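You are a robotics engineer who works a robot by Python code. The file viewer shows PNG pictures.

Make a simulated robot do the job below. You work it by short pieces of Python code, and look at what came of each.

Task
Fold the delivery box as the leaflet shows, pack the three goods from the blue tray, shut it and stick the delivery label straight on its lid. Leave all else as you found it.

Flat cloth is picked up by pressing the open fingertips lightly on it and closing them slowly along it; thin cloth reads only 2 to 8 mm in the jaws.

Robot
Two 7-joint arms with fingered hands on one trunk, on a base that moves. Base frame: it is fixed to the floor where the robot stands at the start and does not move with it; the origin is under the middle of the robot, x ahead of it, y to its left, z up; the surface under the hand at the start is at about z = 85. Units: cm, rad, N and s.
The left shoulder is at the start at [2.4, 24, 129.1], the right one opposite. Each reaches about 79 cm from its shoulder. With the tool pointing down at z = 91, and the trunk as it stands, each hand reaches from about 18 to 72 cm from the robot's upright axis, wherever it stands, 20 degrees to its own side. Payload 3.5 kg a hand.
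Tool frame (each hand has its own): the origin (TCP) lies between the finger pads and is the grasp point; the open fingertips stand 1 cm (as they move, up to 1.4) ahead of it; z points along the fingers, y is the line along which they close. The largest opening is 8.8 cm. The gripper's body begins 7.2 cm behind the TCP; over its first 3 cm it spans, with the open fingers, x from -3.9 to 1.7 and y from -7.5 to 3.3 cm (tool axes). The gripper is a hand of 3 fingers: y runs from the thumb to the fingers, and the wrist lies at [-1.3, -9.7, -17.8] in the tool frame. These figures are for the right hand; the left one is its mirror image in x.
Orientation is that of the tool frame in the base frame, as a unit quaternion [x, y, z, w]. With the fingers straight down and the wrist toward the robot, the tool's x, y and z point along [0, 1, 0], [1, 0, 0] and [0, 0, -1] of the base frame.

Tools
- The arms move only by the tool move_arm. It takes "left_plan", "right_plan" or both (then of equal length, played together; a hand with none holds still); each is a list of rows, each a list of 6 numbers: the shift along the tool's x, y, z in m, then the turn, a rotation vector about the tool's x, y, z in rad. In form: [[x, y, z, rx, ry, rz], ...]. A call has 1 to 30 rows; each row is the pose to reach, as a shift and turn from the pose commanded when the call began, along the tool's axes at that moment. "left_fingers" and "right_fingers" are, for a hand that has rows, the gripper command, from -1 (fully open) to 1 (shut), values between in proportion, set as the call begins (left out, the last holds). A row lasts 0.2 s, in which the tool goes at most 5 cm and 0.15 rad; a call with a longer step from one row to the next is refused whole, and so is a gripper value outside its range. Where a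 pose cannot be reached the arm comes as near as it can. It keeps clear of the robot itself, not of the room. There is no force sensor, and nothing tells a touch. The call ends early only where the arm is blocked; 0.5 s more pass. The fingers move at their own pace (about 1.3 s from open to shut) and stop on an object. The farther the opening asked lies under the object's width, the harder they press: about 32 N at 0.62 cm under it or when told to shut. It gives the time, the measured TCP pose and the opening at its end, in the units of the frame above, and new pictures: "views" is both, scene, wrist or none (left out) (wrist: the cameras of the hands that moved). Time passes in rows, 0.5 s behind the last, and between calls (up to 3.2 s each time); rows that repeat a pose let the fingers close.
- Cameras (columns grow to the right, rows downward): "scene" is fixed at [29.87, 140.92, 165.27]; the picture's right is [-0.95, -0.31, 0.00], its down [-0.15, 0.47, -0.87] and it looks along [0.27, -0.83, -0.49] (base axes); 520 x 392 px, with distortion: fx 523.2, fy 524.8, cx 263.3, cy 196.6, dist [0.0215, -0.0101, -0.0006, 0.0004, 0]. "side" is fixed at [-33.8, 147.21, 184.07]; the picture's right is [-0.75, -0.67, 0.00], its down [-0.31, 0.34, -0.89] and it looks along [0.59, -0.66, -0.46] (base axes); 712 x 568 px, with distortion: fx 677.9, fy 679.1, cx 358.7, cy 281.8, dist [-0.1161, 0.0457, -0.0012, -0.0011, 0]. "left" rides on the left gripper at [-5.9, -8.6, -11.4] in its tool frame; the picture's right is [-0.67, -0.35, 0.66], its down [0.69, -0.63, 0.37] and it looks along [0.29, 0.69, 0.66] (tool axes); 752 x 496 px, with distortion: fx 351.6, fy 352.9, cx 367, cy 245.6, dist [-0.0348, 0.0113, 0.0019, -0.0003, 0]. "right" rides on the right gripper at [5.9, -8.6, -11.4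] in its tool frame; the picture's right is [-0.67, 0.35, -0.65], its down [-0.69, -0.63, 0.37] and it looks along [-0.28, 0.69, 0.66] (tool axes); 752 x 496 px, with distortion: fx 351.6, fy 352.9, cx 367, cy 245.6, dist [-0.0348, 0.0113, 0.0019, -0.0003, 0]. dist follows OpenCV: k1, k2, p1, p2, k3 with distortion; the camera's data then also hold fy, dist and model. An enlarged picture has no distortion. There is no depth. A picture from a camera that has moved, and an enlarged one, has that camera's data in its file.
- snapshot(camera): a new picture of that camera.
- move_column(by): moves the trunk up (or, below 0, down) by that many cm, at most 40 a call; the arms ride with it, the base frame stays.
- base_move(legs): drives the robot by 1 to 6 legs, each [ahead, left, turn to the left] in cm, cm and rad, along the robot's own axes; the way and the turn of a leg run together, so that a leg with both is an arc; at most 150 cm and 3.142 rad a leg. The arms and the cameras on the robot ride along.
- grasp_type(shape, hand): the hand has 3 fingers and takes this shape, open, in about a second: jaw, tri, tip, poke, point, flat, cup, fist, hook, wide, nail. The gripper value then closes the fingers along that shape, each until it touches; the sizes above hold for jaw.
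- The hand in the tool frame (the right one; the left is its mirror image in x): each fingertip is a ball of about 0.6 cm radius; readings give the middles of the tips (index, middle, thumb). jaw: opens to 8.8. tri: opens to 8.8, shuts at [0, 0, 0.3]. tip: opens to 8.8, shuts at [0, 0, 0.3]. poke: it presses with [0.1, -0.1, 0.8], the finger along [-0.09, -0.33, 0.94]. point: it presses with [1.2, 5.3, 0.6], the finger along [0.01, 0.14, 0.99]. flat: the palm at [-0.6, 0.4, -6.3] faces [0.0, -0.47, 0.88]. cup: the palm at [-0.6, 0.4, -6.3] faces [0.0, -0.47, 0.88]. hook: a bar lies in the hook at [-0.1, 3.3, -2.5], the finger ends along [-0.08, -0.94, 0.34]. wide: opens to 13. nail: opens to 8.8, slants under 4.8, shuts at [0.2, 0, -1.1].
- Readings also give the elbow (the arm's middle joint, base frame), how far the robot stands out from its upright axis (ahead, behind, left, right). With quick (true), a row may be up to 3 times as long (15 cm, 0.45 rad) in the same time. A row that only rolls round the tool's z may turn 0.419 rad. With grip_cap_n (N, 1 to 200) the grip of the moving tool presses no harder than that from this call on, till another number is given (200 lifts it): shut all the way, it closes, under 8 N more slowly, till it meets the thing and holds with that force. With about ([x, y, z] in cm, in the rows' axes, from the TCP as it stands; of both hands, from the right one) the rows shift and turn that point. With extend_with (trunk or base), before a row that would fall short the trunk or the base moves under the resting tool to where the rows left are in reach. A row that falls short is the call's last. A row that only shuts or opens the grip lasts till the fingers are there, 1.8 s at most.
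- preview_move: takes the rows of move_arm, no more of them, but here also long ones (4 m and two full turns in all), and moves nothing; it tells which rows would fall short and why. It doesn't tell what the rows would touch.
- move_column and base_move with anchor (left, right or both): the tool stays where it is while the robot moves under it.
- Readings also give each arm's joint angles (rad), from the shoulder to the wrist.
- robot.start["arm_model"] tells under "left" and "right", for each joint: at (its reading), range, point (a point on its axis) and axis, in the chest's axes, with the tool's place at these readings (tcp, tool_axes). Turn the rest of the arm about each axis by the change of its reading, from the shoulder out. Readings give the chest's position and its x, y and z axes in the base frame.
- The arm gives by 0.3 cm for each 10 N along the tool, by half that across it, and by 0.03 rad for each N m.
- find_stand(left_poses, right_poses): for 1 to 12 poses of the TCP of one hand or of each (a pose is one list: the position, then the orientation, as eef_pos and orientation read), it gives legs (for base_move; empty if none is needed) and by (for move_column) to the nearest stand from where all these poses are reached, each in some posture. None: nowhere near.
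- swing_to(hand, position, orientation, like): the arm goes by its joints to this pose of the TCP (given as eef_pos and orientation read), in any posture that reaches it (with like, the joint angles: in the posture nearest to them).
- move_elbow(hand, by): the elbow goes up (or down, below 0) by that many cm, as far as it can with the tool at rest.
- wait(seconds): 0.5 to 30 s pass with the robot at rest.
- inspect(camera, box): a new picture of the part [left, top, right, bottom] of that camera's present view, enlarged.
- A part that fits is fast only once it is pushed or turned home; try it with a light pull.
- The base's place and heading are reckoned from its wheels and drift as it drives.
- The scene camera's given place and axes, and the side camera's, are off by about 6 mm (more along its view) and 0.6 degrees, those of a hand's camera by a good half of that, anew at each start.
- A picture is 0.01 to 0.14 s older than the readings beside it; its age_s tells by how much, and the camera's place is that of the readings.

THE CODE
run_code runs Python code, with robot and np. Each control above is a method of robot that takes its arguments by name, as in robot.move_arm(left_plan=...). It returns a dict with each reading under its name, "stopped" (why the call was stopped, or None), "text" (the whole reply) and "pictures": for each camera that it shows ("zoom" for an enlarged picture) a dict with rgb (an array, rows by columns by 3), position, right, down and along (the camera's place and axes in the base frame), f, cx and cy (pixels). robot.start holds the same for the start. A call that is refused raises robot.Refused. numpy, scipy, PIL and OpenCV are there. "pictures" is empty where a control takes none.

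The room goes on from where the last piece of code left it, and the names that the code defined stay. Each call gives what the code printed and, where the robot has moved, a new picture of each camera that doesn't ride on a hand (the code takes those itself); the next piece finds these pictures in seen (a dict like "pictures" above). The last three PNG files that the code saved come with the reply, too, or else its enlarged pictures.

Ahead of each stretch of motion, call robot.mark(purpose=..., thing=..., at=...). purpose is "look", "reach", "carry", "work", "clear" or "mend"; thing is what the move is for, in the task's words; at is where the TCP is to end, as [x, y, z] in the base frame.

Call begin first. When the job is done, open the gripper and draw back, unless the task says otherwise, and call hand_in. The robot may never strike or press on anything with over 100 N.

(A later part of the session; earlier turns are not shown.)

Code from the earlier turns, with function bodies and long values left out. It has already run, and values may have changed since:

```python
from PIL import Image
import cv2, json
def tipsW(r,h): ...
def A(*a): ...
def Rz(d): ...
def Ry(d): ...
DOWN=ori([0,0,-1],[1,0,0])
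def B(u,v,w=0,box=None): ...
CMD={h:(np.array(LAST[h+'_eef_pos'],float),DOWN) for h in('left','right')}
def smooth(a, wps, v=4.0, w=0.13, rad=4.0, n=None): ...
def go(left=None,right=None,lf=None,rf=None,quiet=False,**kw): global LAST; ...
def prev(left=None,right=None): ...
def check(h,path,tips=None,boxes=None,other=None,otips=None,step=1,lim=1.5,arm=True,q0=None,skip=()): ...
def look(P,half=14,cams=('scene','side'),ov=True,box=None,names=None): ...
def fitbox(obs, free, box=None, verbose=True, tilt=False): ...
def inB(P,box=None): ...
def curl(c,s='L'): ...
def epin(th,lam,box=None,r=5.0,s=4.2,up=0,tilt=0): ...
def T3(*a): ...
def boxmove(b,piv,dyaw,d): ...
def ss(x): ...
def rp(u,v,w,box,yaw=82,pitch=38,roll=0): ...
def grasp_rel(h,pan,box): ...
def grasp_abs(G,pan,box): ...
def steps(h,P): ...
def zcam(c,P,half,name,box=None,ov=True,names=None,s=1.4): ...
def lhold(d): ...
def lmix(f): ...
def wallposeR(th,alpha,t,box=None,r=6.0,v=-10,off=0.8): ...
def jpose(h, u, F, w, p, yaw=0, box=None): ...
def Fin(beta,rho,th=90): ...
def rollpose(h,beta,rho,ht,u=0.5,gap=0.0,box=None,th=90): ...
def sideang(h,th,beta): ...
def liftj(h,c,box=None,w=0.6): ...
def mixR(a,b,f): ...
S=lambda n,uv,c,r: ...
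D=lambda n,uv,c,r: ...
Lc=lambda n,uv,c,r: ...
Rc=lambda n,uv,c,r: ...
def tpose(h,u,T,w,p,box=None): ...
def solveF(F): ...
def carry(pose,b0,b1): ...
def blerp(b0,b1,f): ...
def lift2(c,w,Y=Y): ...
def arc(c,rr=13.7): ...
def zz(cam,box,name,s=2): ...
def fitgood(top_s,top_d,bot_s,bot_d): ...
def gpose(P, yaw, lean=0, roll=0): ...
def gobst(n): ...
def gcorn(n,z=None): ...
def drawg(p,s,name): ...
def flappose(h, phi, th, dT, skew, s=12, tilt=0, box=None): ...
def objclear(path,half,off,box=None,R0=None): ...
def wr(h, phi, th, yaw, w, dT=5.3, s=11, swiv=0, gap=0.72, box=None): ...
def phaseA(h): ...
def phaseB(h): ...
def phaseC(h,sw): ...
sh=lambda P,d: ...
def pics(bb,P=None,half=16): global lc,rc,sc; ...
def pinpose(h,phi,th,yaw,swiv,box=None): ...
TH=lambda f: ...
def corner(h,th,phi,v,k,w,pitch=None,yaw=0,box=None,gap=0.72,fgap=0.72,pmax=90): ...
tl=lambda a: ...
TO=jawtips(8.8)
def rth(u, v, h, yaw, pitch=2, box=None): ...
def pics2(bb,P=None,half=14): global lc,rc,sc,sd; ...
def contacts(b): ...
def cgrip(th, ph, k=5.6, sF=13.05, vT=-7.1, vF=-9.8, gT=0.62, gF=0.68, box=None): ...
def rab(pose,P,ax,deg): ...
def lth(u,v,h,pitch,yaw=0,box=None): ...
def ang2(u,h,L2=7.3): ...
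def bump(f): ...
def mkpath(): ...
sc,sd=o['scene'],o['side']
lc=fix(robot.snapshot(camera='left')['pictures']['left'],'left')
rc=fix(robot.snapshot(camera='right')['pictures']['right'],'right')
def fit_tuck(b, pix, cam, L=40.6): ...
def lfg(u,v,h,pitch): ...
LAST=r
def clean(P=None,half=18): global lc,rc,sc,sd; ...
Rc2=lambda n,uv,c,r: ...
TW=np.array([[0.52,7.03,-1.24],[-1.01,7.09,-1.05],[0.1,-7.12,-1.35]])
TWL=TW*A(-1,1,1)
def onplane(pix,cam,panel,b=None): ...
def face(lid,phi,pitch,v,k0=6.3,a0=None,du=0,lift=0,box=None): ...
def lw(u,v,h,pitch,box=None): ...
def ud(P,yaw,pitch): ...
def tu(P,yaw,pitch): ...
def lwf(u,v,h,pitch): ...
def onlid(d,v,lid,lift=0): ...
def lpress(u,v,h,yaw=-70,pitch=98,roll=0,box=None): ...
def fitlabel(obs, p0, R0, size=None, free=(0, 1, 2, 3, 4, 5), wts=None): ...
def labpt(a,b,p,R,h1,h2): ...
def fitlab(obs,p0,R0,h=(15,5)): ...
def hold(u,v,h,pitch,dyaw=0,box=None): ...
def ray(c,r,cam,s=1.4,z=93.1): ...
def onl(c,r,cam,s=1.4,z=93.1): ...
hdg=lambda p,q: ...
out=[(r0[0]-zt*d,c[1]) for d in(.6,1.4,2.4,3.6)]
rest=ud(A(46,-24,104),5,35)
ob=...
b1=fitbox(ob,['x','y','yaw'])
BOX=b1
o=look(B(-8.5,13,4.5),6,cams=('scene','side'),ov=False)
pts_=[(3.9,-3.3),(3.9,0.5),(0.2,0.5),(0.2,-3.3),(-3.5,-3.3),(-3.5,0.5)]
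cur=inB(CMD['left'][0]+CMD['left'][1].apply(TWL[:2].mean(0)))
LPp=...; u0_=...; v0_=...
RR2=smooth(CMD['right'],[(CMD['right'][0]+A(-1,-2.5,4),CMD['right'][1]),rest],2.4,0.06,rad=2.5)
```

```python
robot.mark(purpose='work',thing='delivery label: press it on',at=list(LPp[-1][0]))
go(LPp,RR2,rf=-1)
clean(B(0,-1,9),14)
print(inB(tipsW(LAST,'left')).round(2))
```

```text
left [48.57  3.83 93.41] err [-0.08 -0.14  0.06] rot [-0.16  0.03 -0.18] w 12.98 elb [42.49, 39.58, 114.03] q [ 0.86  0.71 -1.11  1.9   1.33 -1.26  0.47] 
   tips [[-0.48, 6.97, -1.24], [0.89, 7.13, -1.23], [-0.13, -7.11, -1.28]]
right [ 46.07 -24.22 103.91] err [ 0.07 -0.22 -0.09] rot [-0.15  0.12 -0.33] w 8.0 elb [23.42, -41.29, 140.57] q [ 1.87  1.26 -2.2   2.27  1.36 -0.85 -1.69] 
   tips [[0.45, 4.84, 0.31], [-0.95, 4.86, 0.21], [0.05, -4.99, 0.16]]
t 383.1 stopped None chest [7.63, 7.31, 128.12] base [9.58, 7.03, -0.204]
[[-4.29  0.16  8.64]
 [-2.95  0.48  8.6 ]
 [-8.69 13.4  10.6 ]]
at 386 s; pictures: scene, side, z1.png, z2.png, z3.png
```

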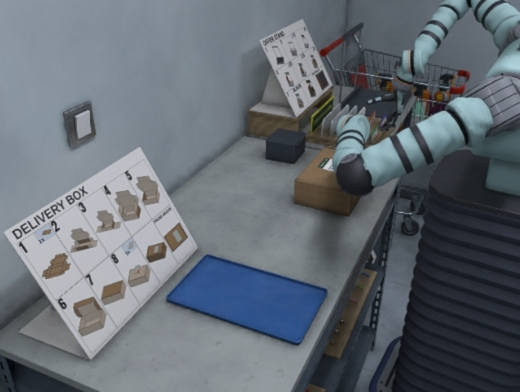

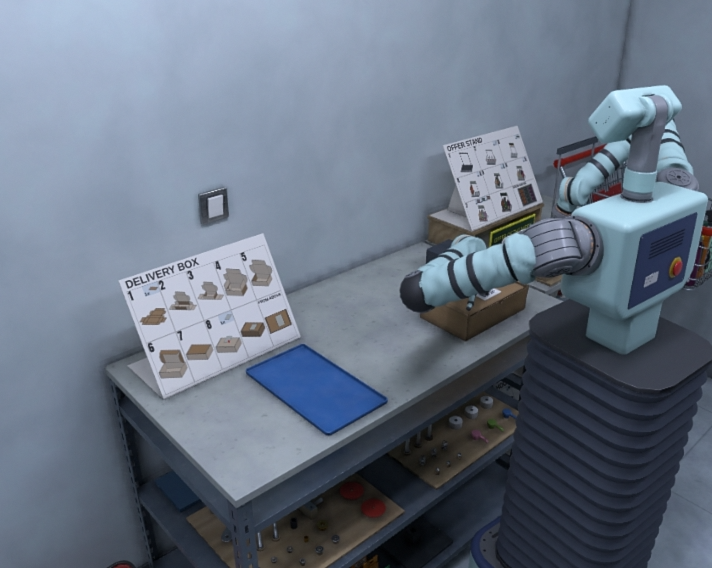

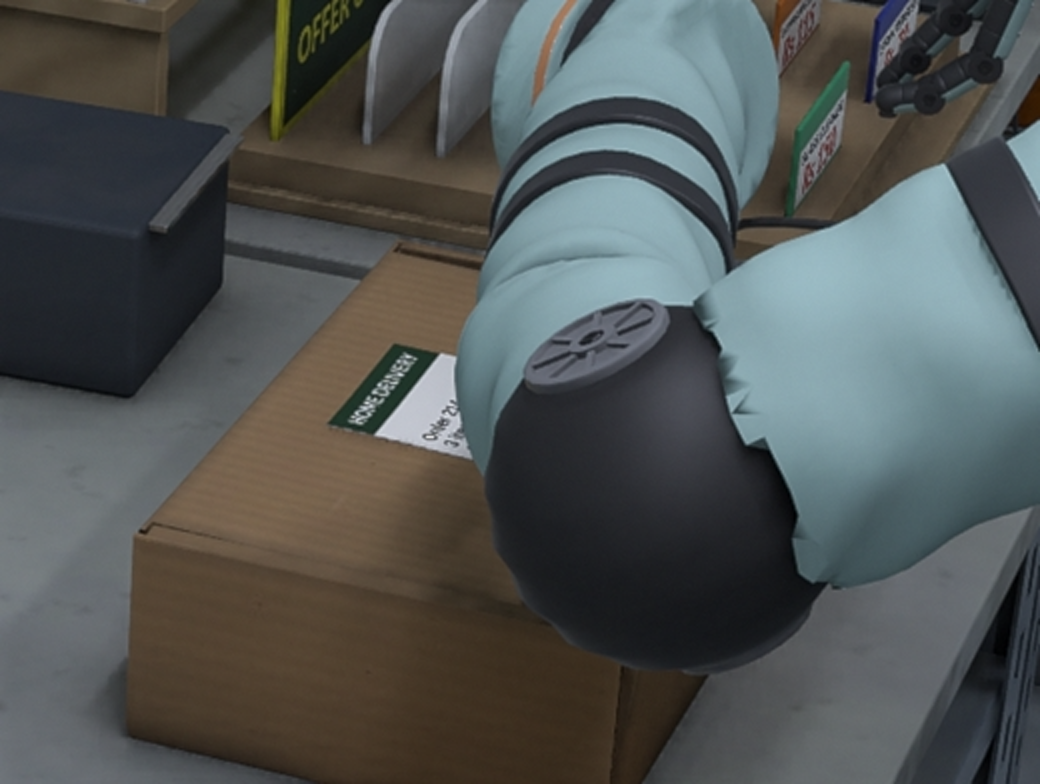

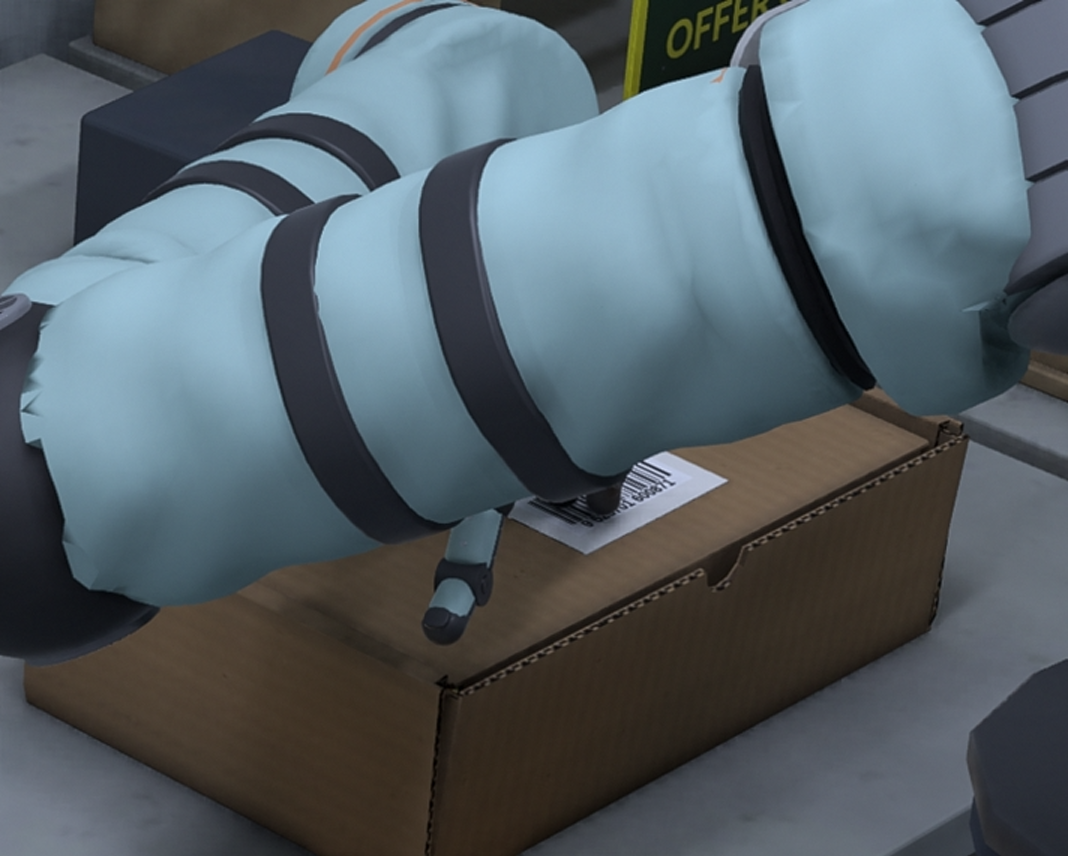

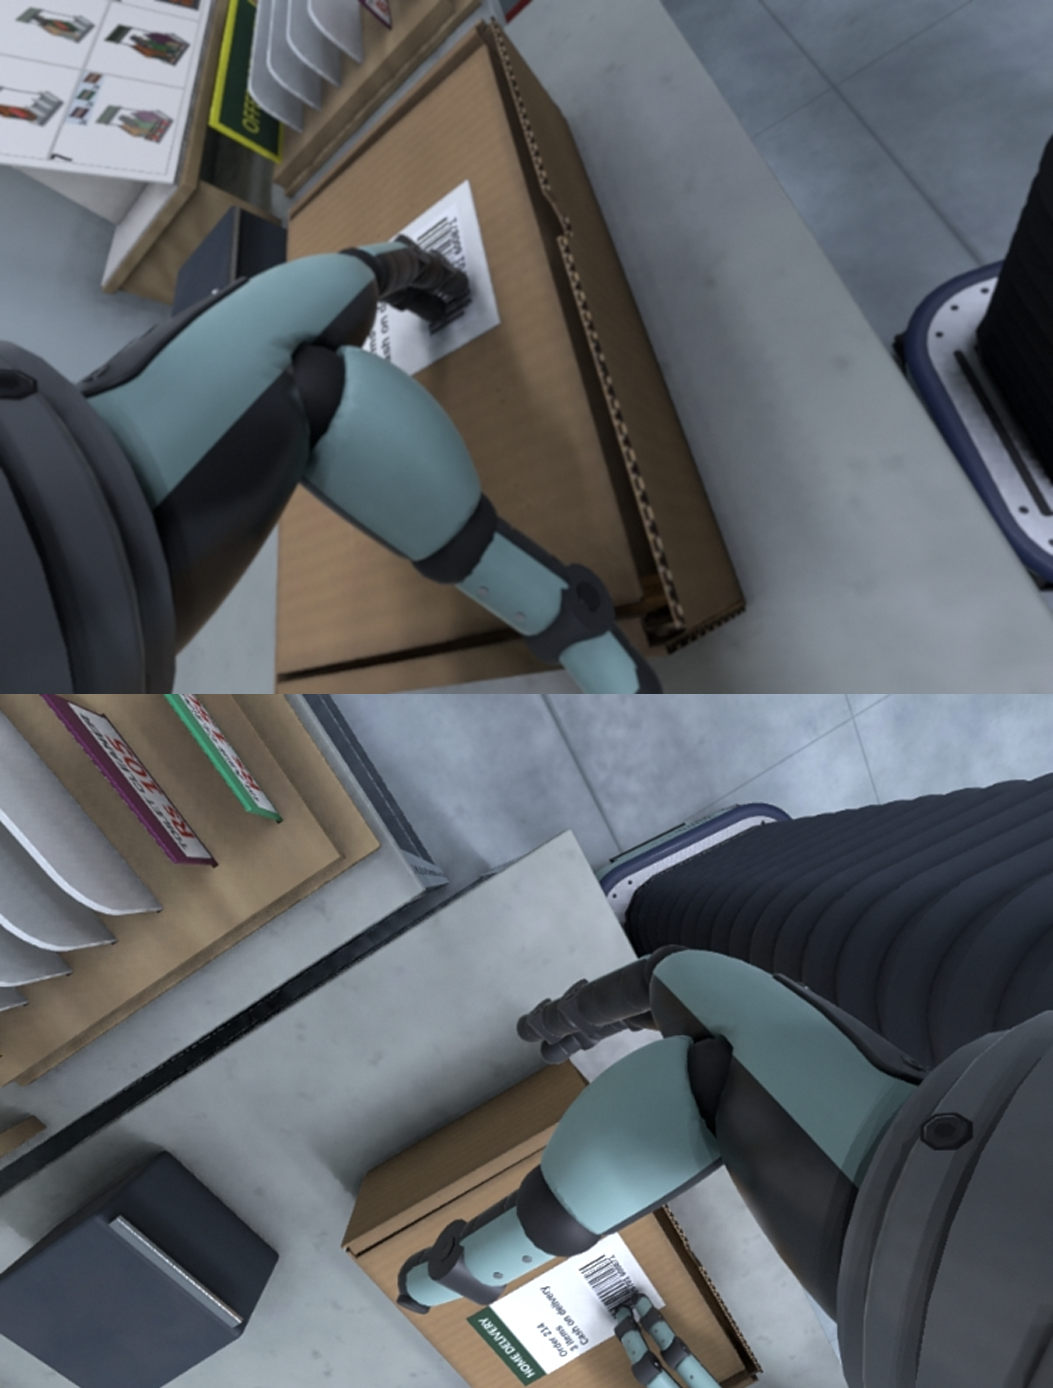

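```python
robot.mark(purpose='work',thing='delivery label: press it on',at=list(lpress(-3.5,0.5,8.0)[0]))
go([lpress(-3.5,0.5,8.2),lpress(-3.5,0.5,7.95)])
print(inB(tipsW(LAST,'left')).round(2))
o=look(B(-8.5,0,7),12,cams=('side',),ov=False)
```

```text
left [48.47  3.88 93.23] err [-0.18 -0.09  0.38] rot [-0.82 -0.29 -0.07] w 12.98 elb [42.15, 39.53, 113.9] q [ 0.85  0.71 -1.1   1.89  1.32 -1.24  0.46] 
   tips [[-0.48, 6.97, -1.24], [0.89, 7.13, -1.23], [-0.13, -7.11, -1.28]]
right [ 46.1  -24.09 104.  ] err [ 0.1  -0.09  0.  ] rot [-0.22  0.05 -0.36] w 8.0 elb [23.44, -41.39, 140.53] q [ 1.86  1.26 -2.2   2.27  1.36 -0.85 -1.69] 
   tips [[0.45, 4.84, 0.31], [-0.95, 4.86, 0.21], [0.05, -4.99, 0.16]]
t 387.7 stopped None chest [7.77, 7.59, 128.07] base [9.58, 7.03, -0.204]
[[-4.39  0.21  8.54]
 [-3.04  0.53  8.52]
 [-8.82 13.46 10.33]]
at 389 s; pictures: scene, side, z1.png
```

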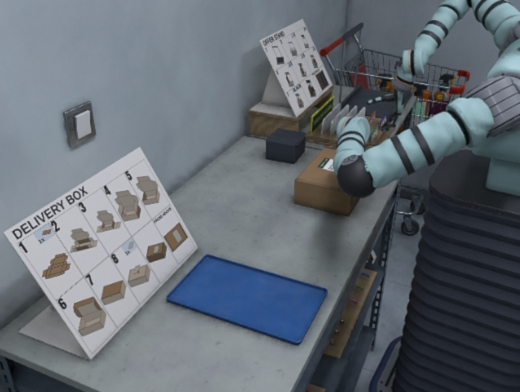

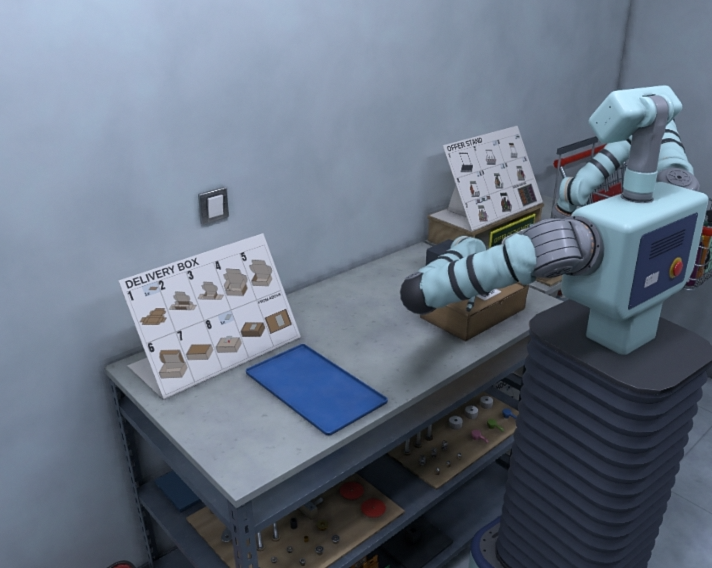

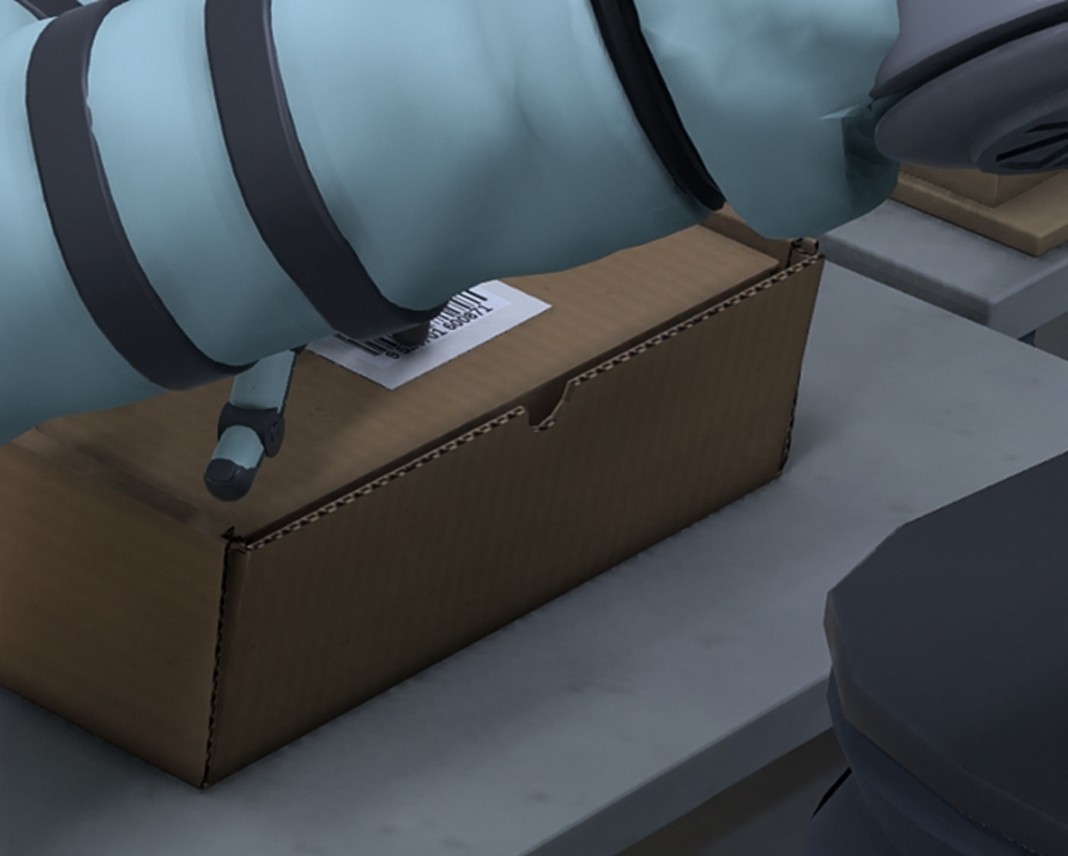

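```python
P1=[lpress(-3.5,0.5,9.5),lpress(-1.6,-.4,9.9),lpress(0.2,-1.4,9.5),lpress(0.2,-1.4,8.5),lpress(0.2,-1.4,8.1)]
up=lpress(0.2,-1.4,10.0); restL=(A(46,27,106),Rz(-50)*Ry(-5)*DOWN)
P2=[up]+smooth(up,[(up[0]+A(-.5,2,6),up[1]),restL],3.2,0.08,rad=3)
check('left',P1+P2,TW,BOX,lim=1.5,skip=('label','lid'),step=2)
r=prev(P1+P2); print(steps('left',P1+P2))
if 'every row' in r['text']:
    robot.mark(purpose='work',thing='delivery label: press it on',at=list(P1[-1][0])); go(P1)
    robot.mark(purpose='clear',thing='delivery box',at=list(restL[0])); go(P2)
    clean(B(0,0,6),17)
```

```text
0 [48.7  4.  94.4] 
2 [52.1  1.6 94.4] 
4 [52.1  1.6 93. ] 
6 [51.8  2.6 97.9] 
8 [ 50.9   6.3 101.5] 
10 [ 49.5  12.3 102.8] 
12 [ 48.1  18.3 104.1] 
14 [ 46.7  24.  105.3] 
15 [ 46.  27. 106.] 
q [ 0.31  1.84 -0.65  2.49  1.19 -0.52  0.67]
every row is in reach
left fingertips at the last pose, as now bent (base frame): [[50.1, 21.4, 107.9], [51.3, 22.2, 107.9], [41.5, 32.4, 106.8]]
(np.float64(3.1721443851123534), np.float64(0.06792980793274267))
left [52.    1.35 93.16] err [-0.08 -0.27  0.16] rot [-0.61 -0.03 -0.17] w 12.98 elb [43.53, 36.31, 113.61] q [ 0.91  0.62 -1.09  1.71  1.39 -1.24  0.36] 
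   tips [[-0.48, 6.97, -1.24], [0.82, 7.2, -1.31], [-0.13, -7.11, -1.28]]
right [ 46.08 -24.1  104.01] err [ 0.08 -0.1   0.01] rot [-0.18 -0.06 -0.25] w 8.0 elb [23.2, -41.28, 140.72] q [ 1.87  1.26 -2.2   2.27  1.36 -0.85 -1.69] 
   tips [[0.45, 4.84, 0.31], [-0.95, 4.86, 0.21], [0.05, -4.99, 0.16]]
t 392.1 stopped None chest [7.79, 7.57, 128.02] base [9.58, 7.03, -0.204]
left [ 46.08  26.95 106.25] err [ 0.08 -0.05  0.25] rot [-0.03  0.09 -0.23] w 12.98 elb [25.59, 57.82, 136.01] q [ 0.27  1.87 -0.59  2.49  1.24 -0.49  0.62] 
   tips [[-0.48, 6.97, -1.24], [0.93, 6.89, -1.16], [-0.13, -7.11, -1.28]]
right [ 46.15 -24.13 103.96] err [ 0.15 -0.13 -0.04] rot [-0.09  0.13 -0.11] w 8.0 elb [23.03, -41.09, 140.18] q [ 1.87  1.26 -2.2   2.27  1.37 -0.85 -1.69] 
   tips [[0.45, 4.84, 0.31], [-0.95, 4.86, 0.21], [0.05, -4.99, 0.16]]
t 395.1 stopped None chest [7.74, 7.53, 127.92] base [9.58, 7.03, -0.204]
at 398 s; pictures: scene, side, z1.png, z2.png, z3.png
```

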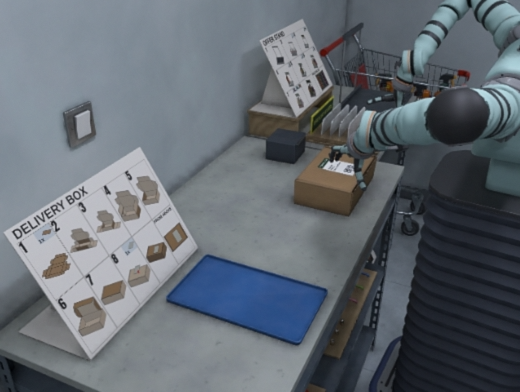

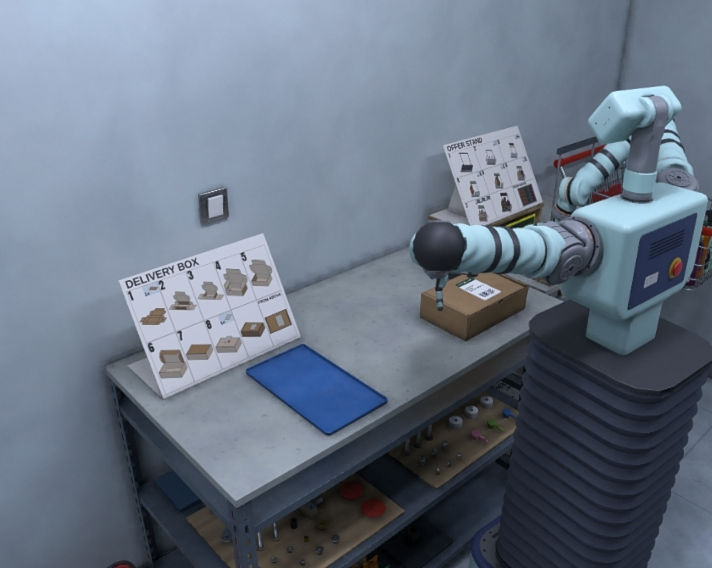

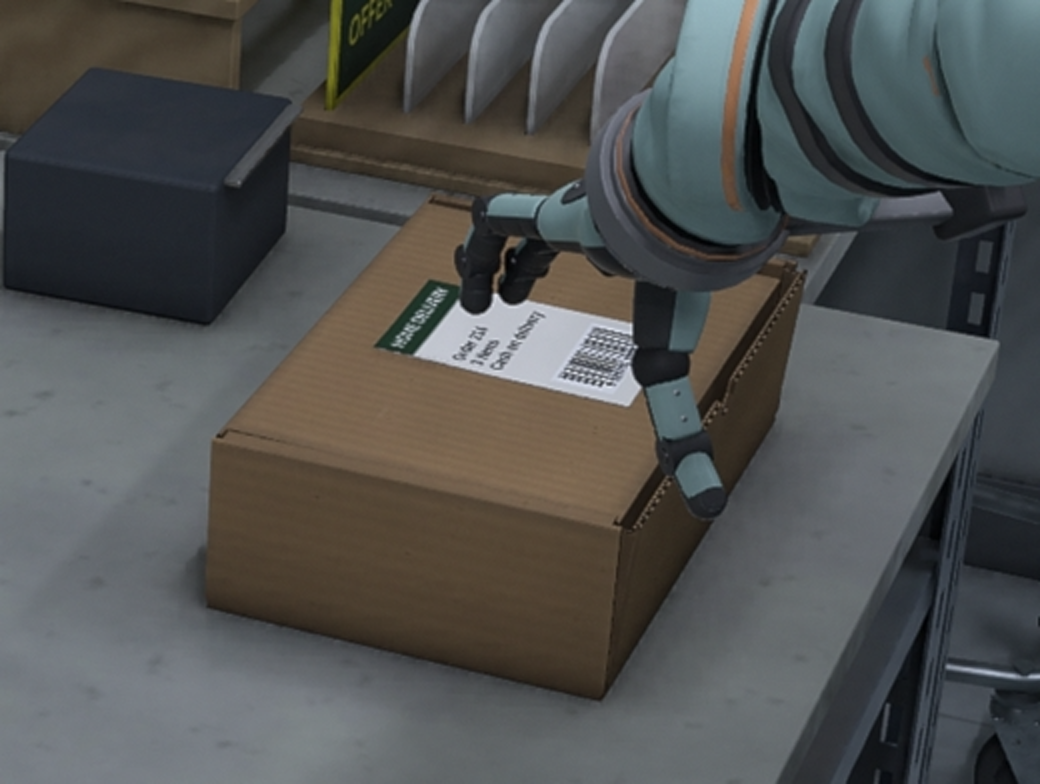

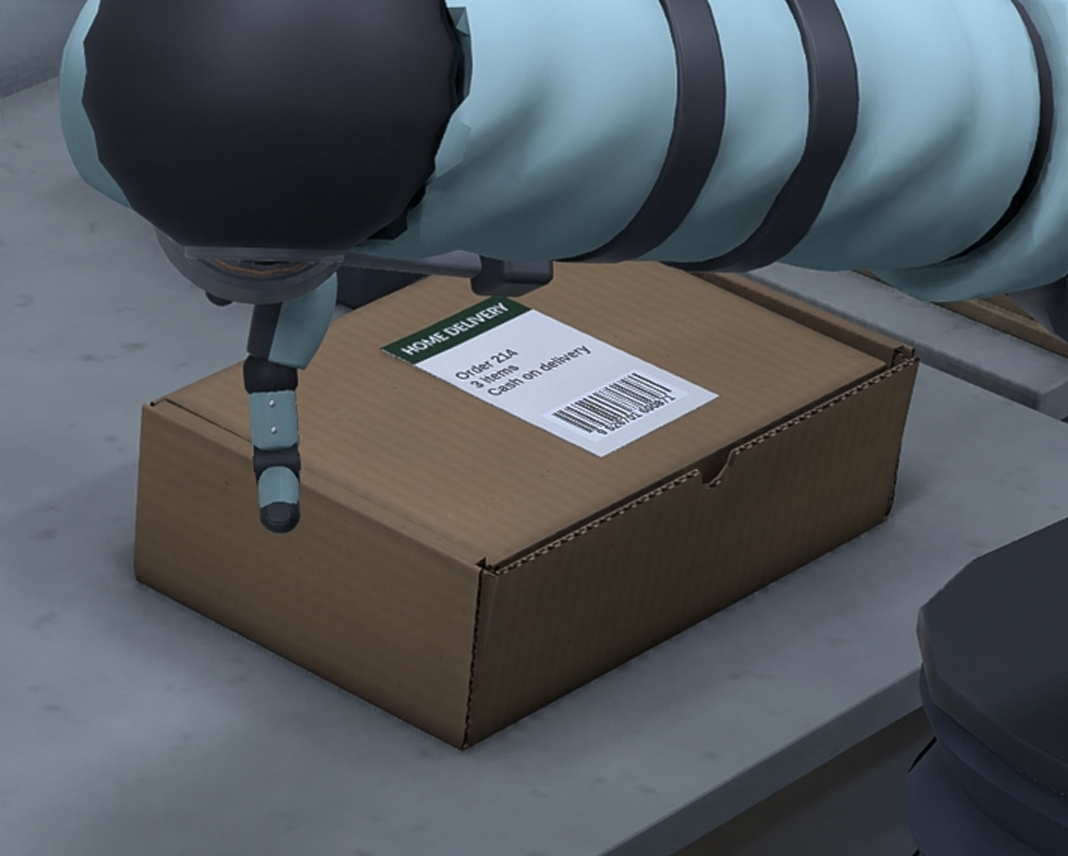

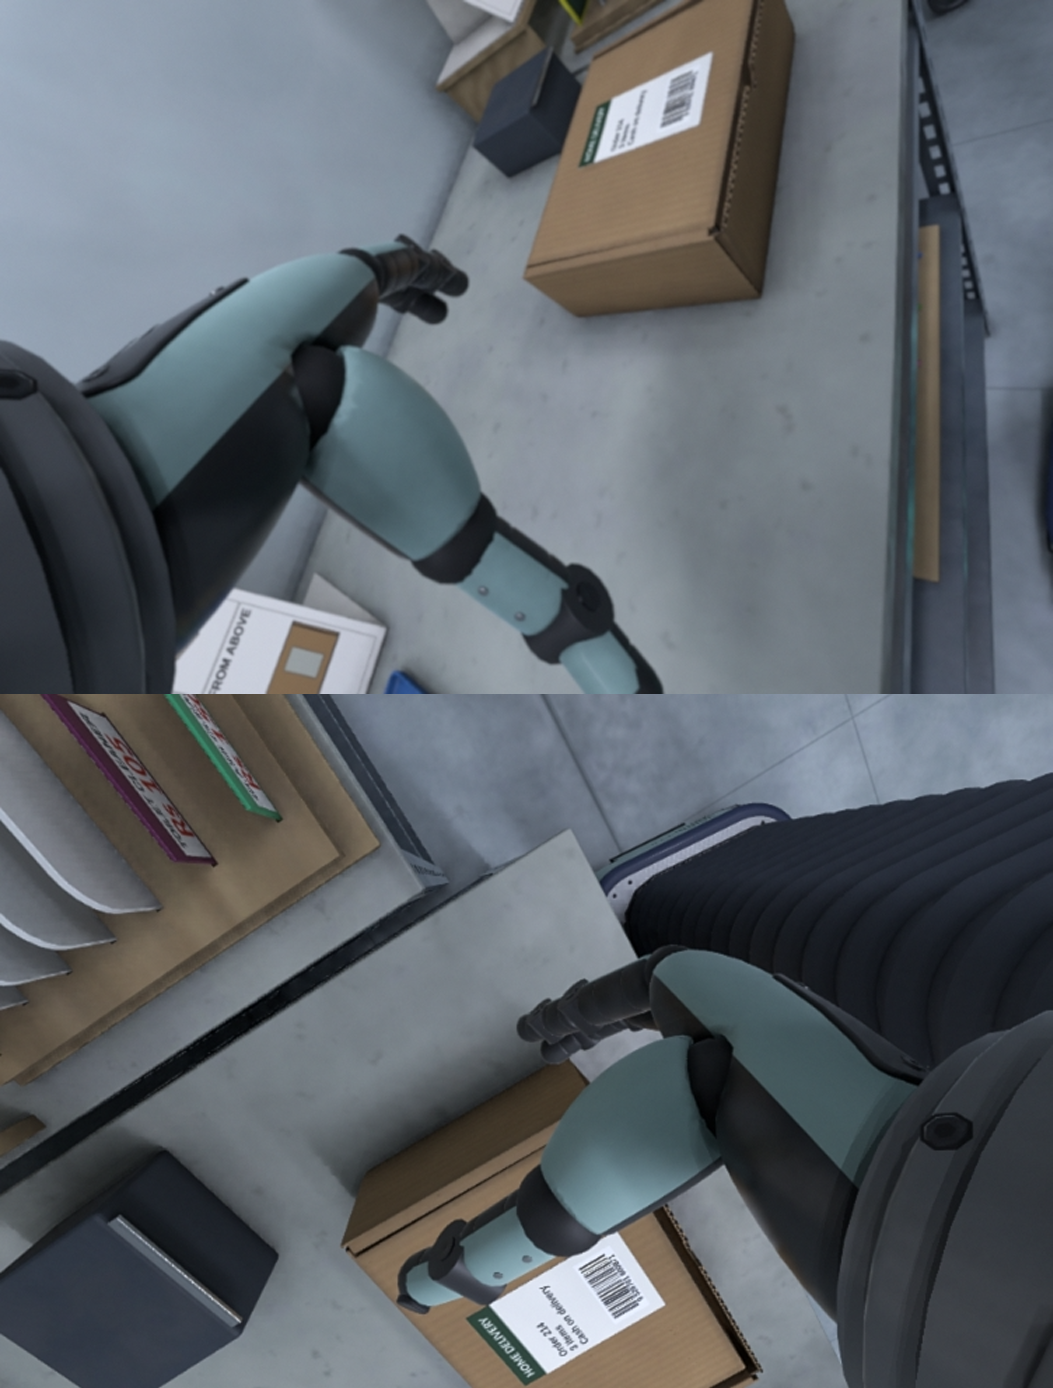

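```python
p=robot.inspect(camera='scene',box=[60,190,210,350])['pictures']['zoom']; Image.fromarray(cv2.resize(p['rgb'],None,fx=2,fy=2,interpolation=cv2.INTER_CUBIC)).save('z1.png')
now=robot.snapshot(camera='scene')['pictures']['scene']['rgb']; st=robot.start['pictures']['scene']['rgb']
Image.fromarray(cv2.resize(np.hstack([st,now]),None,fx=1.6,fy=1.6,interpolation=cv2.INTER_CUBIC)).save('z2.png')
now=robot.snapshot(camera='side')['pictures']['side']['rgb']; st=robot.start['pictures']['side']['rgb']
Image.fromarray(np.hstack([st,now])).save('z3.png')
lab=[onl(c,r,sd,1.5,92.9) for c,r in((380,348),(602,457),(719,395))]; lid=[onl(c,r,sd,1.5,92.9) for c,r in((157,401),(486,561),(884,361))]
print(np.round(lab,1),np.round(lid,1)); print('label side/front',hdg(lab[1],lab[0]),hdg(lab[2],lab[1])-90,'lid side/front',hdg(lid[1],lid[0]),hdg(lid[2],lid[1])-90)
```

```text
[[ 6.3  2.3]
 [-5.6  2.6]
 [-5.3 -5. ]] [[  9.   12.6]
 [ -8.   12.3]
 [ -7.8 -12.4]]
label side/front -1.5 2.0 lid side/front 0.8 0.29999999999999716
at 402 s; pictures: z1.png, z2.png, z3.png
```

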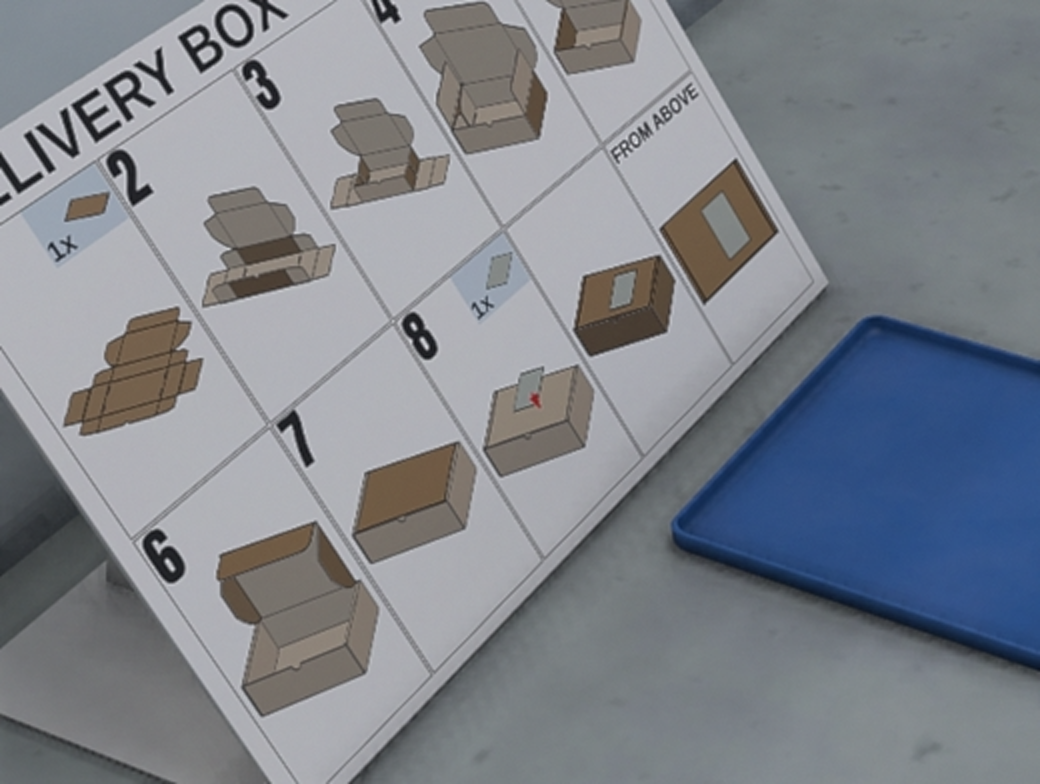

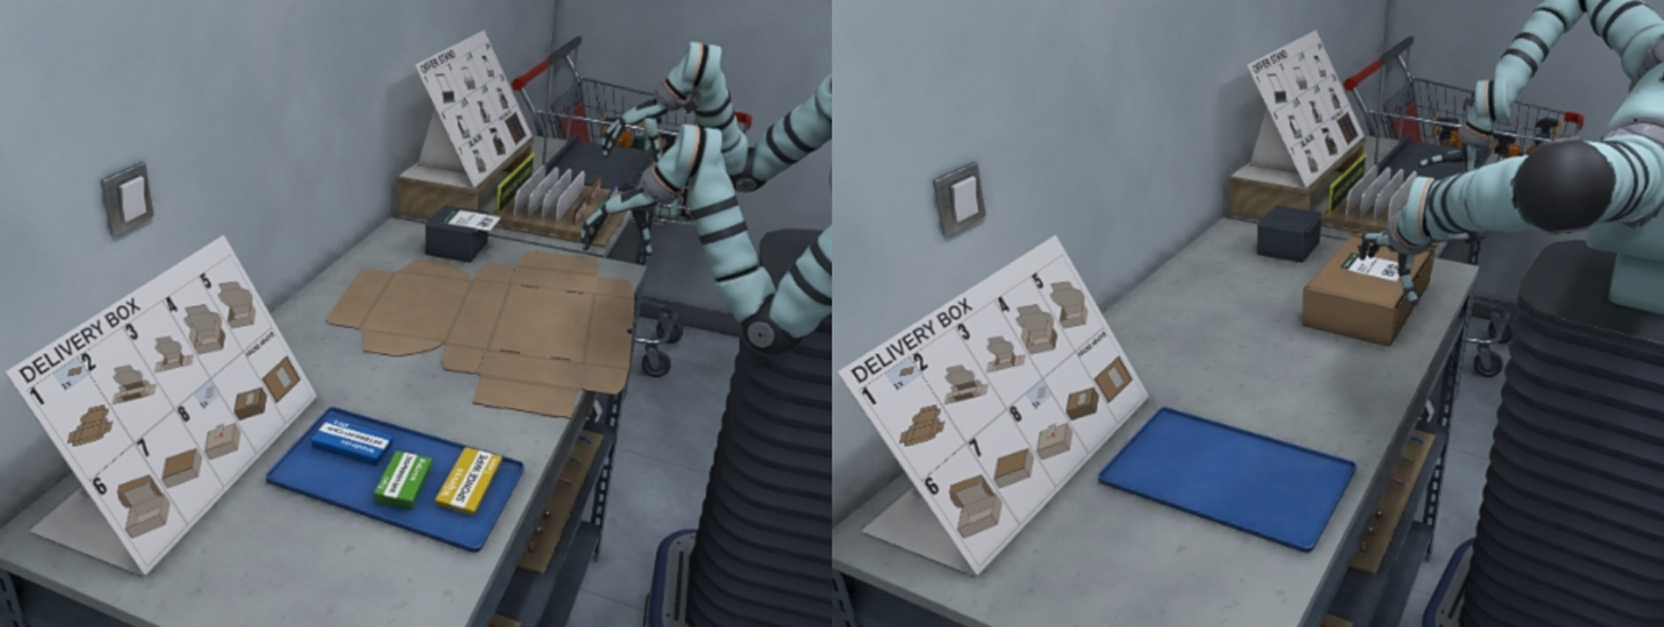

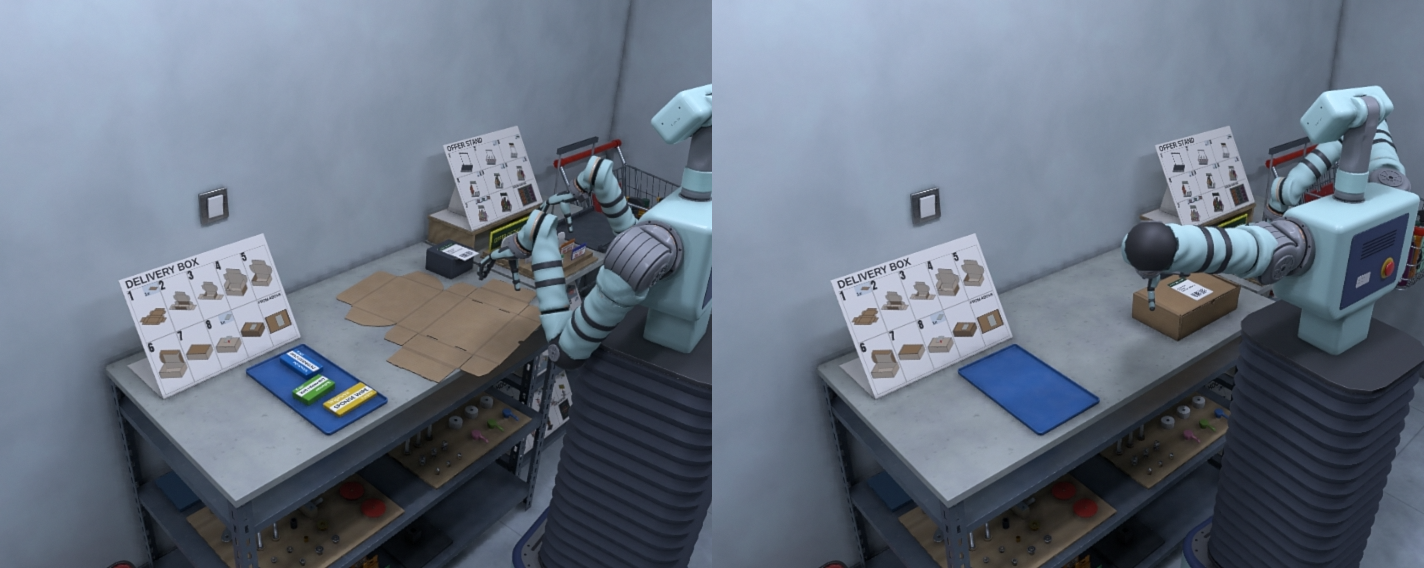

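Request:
hand_in()

```text
Handed in.
```

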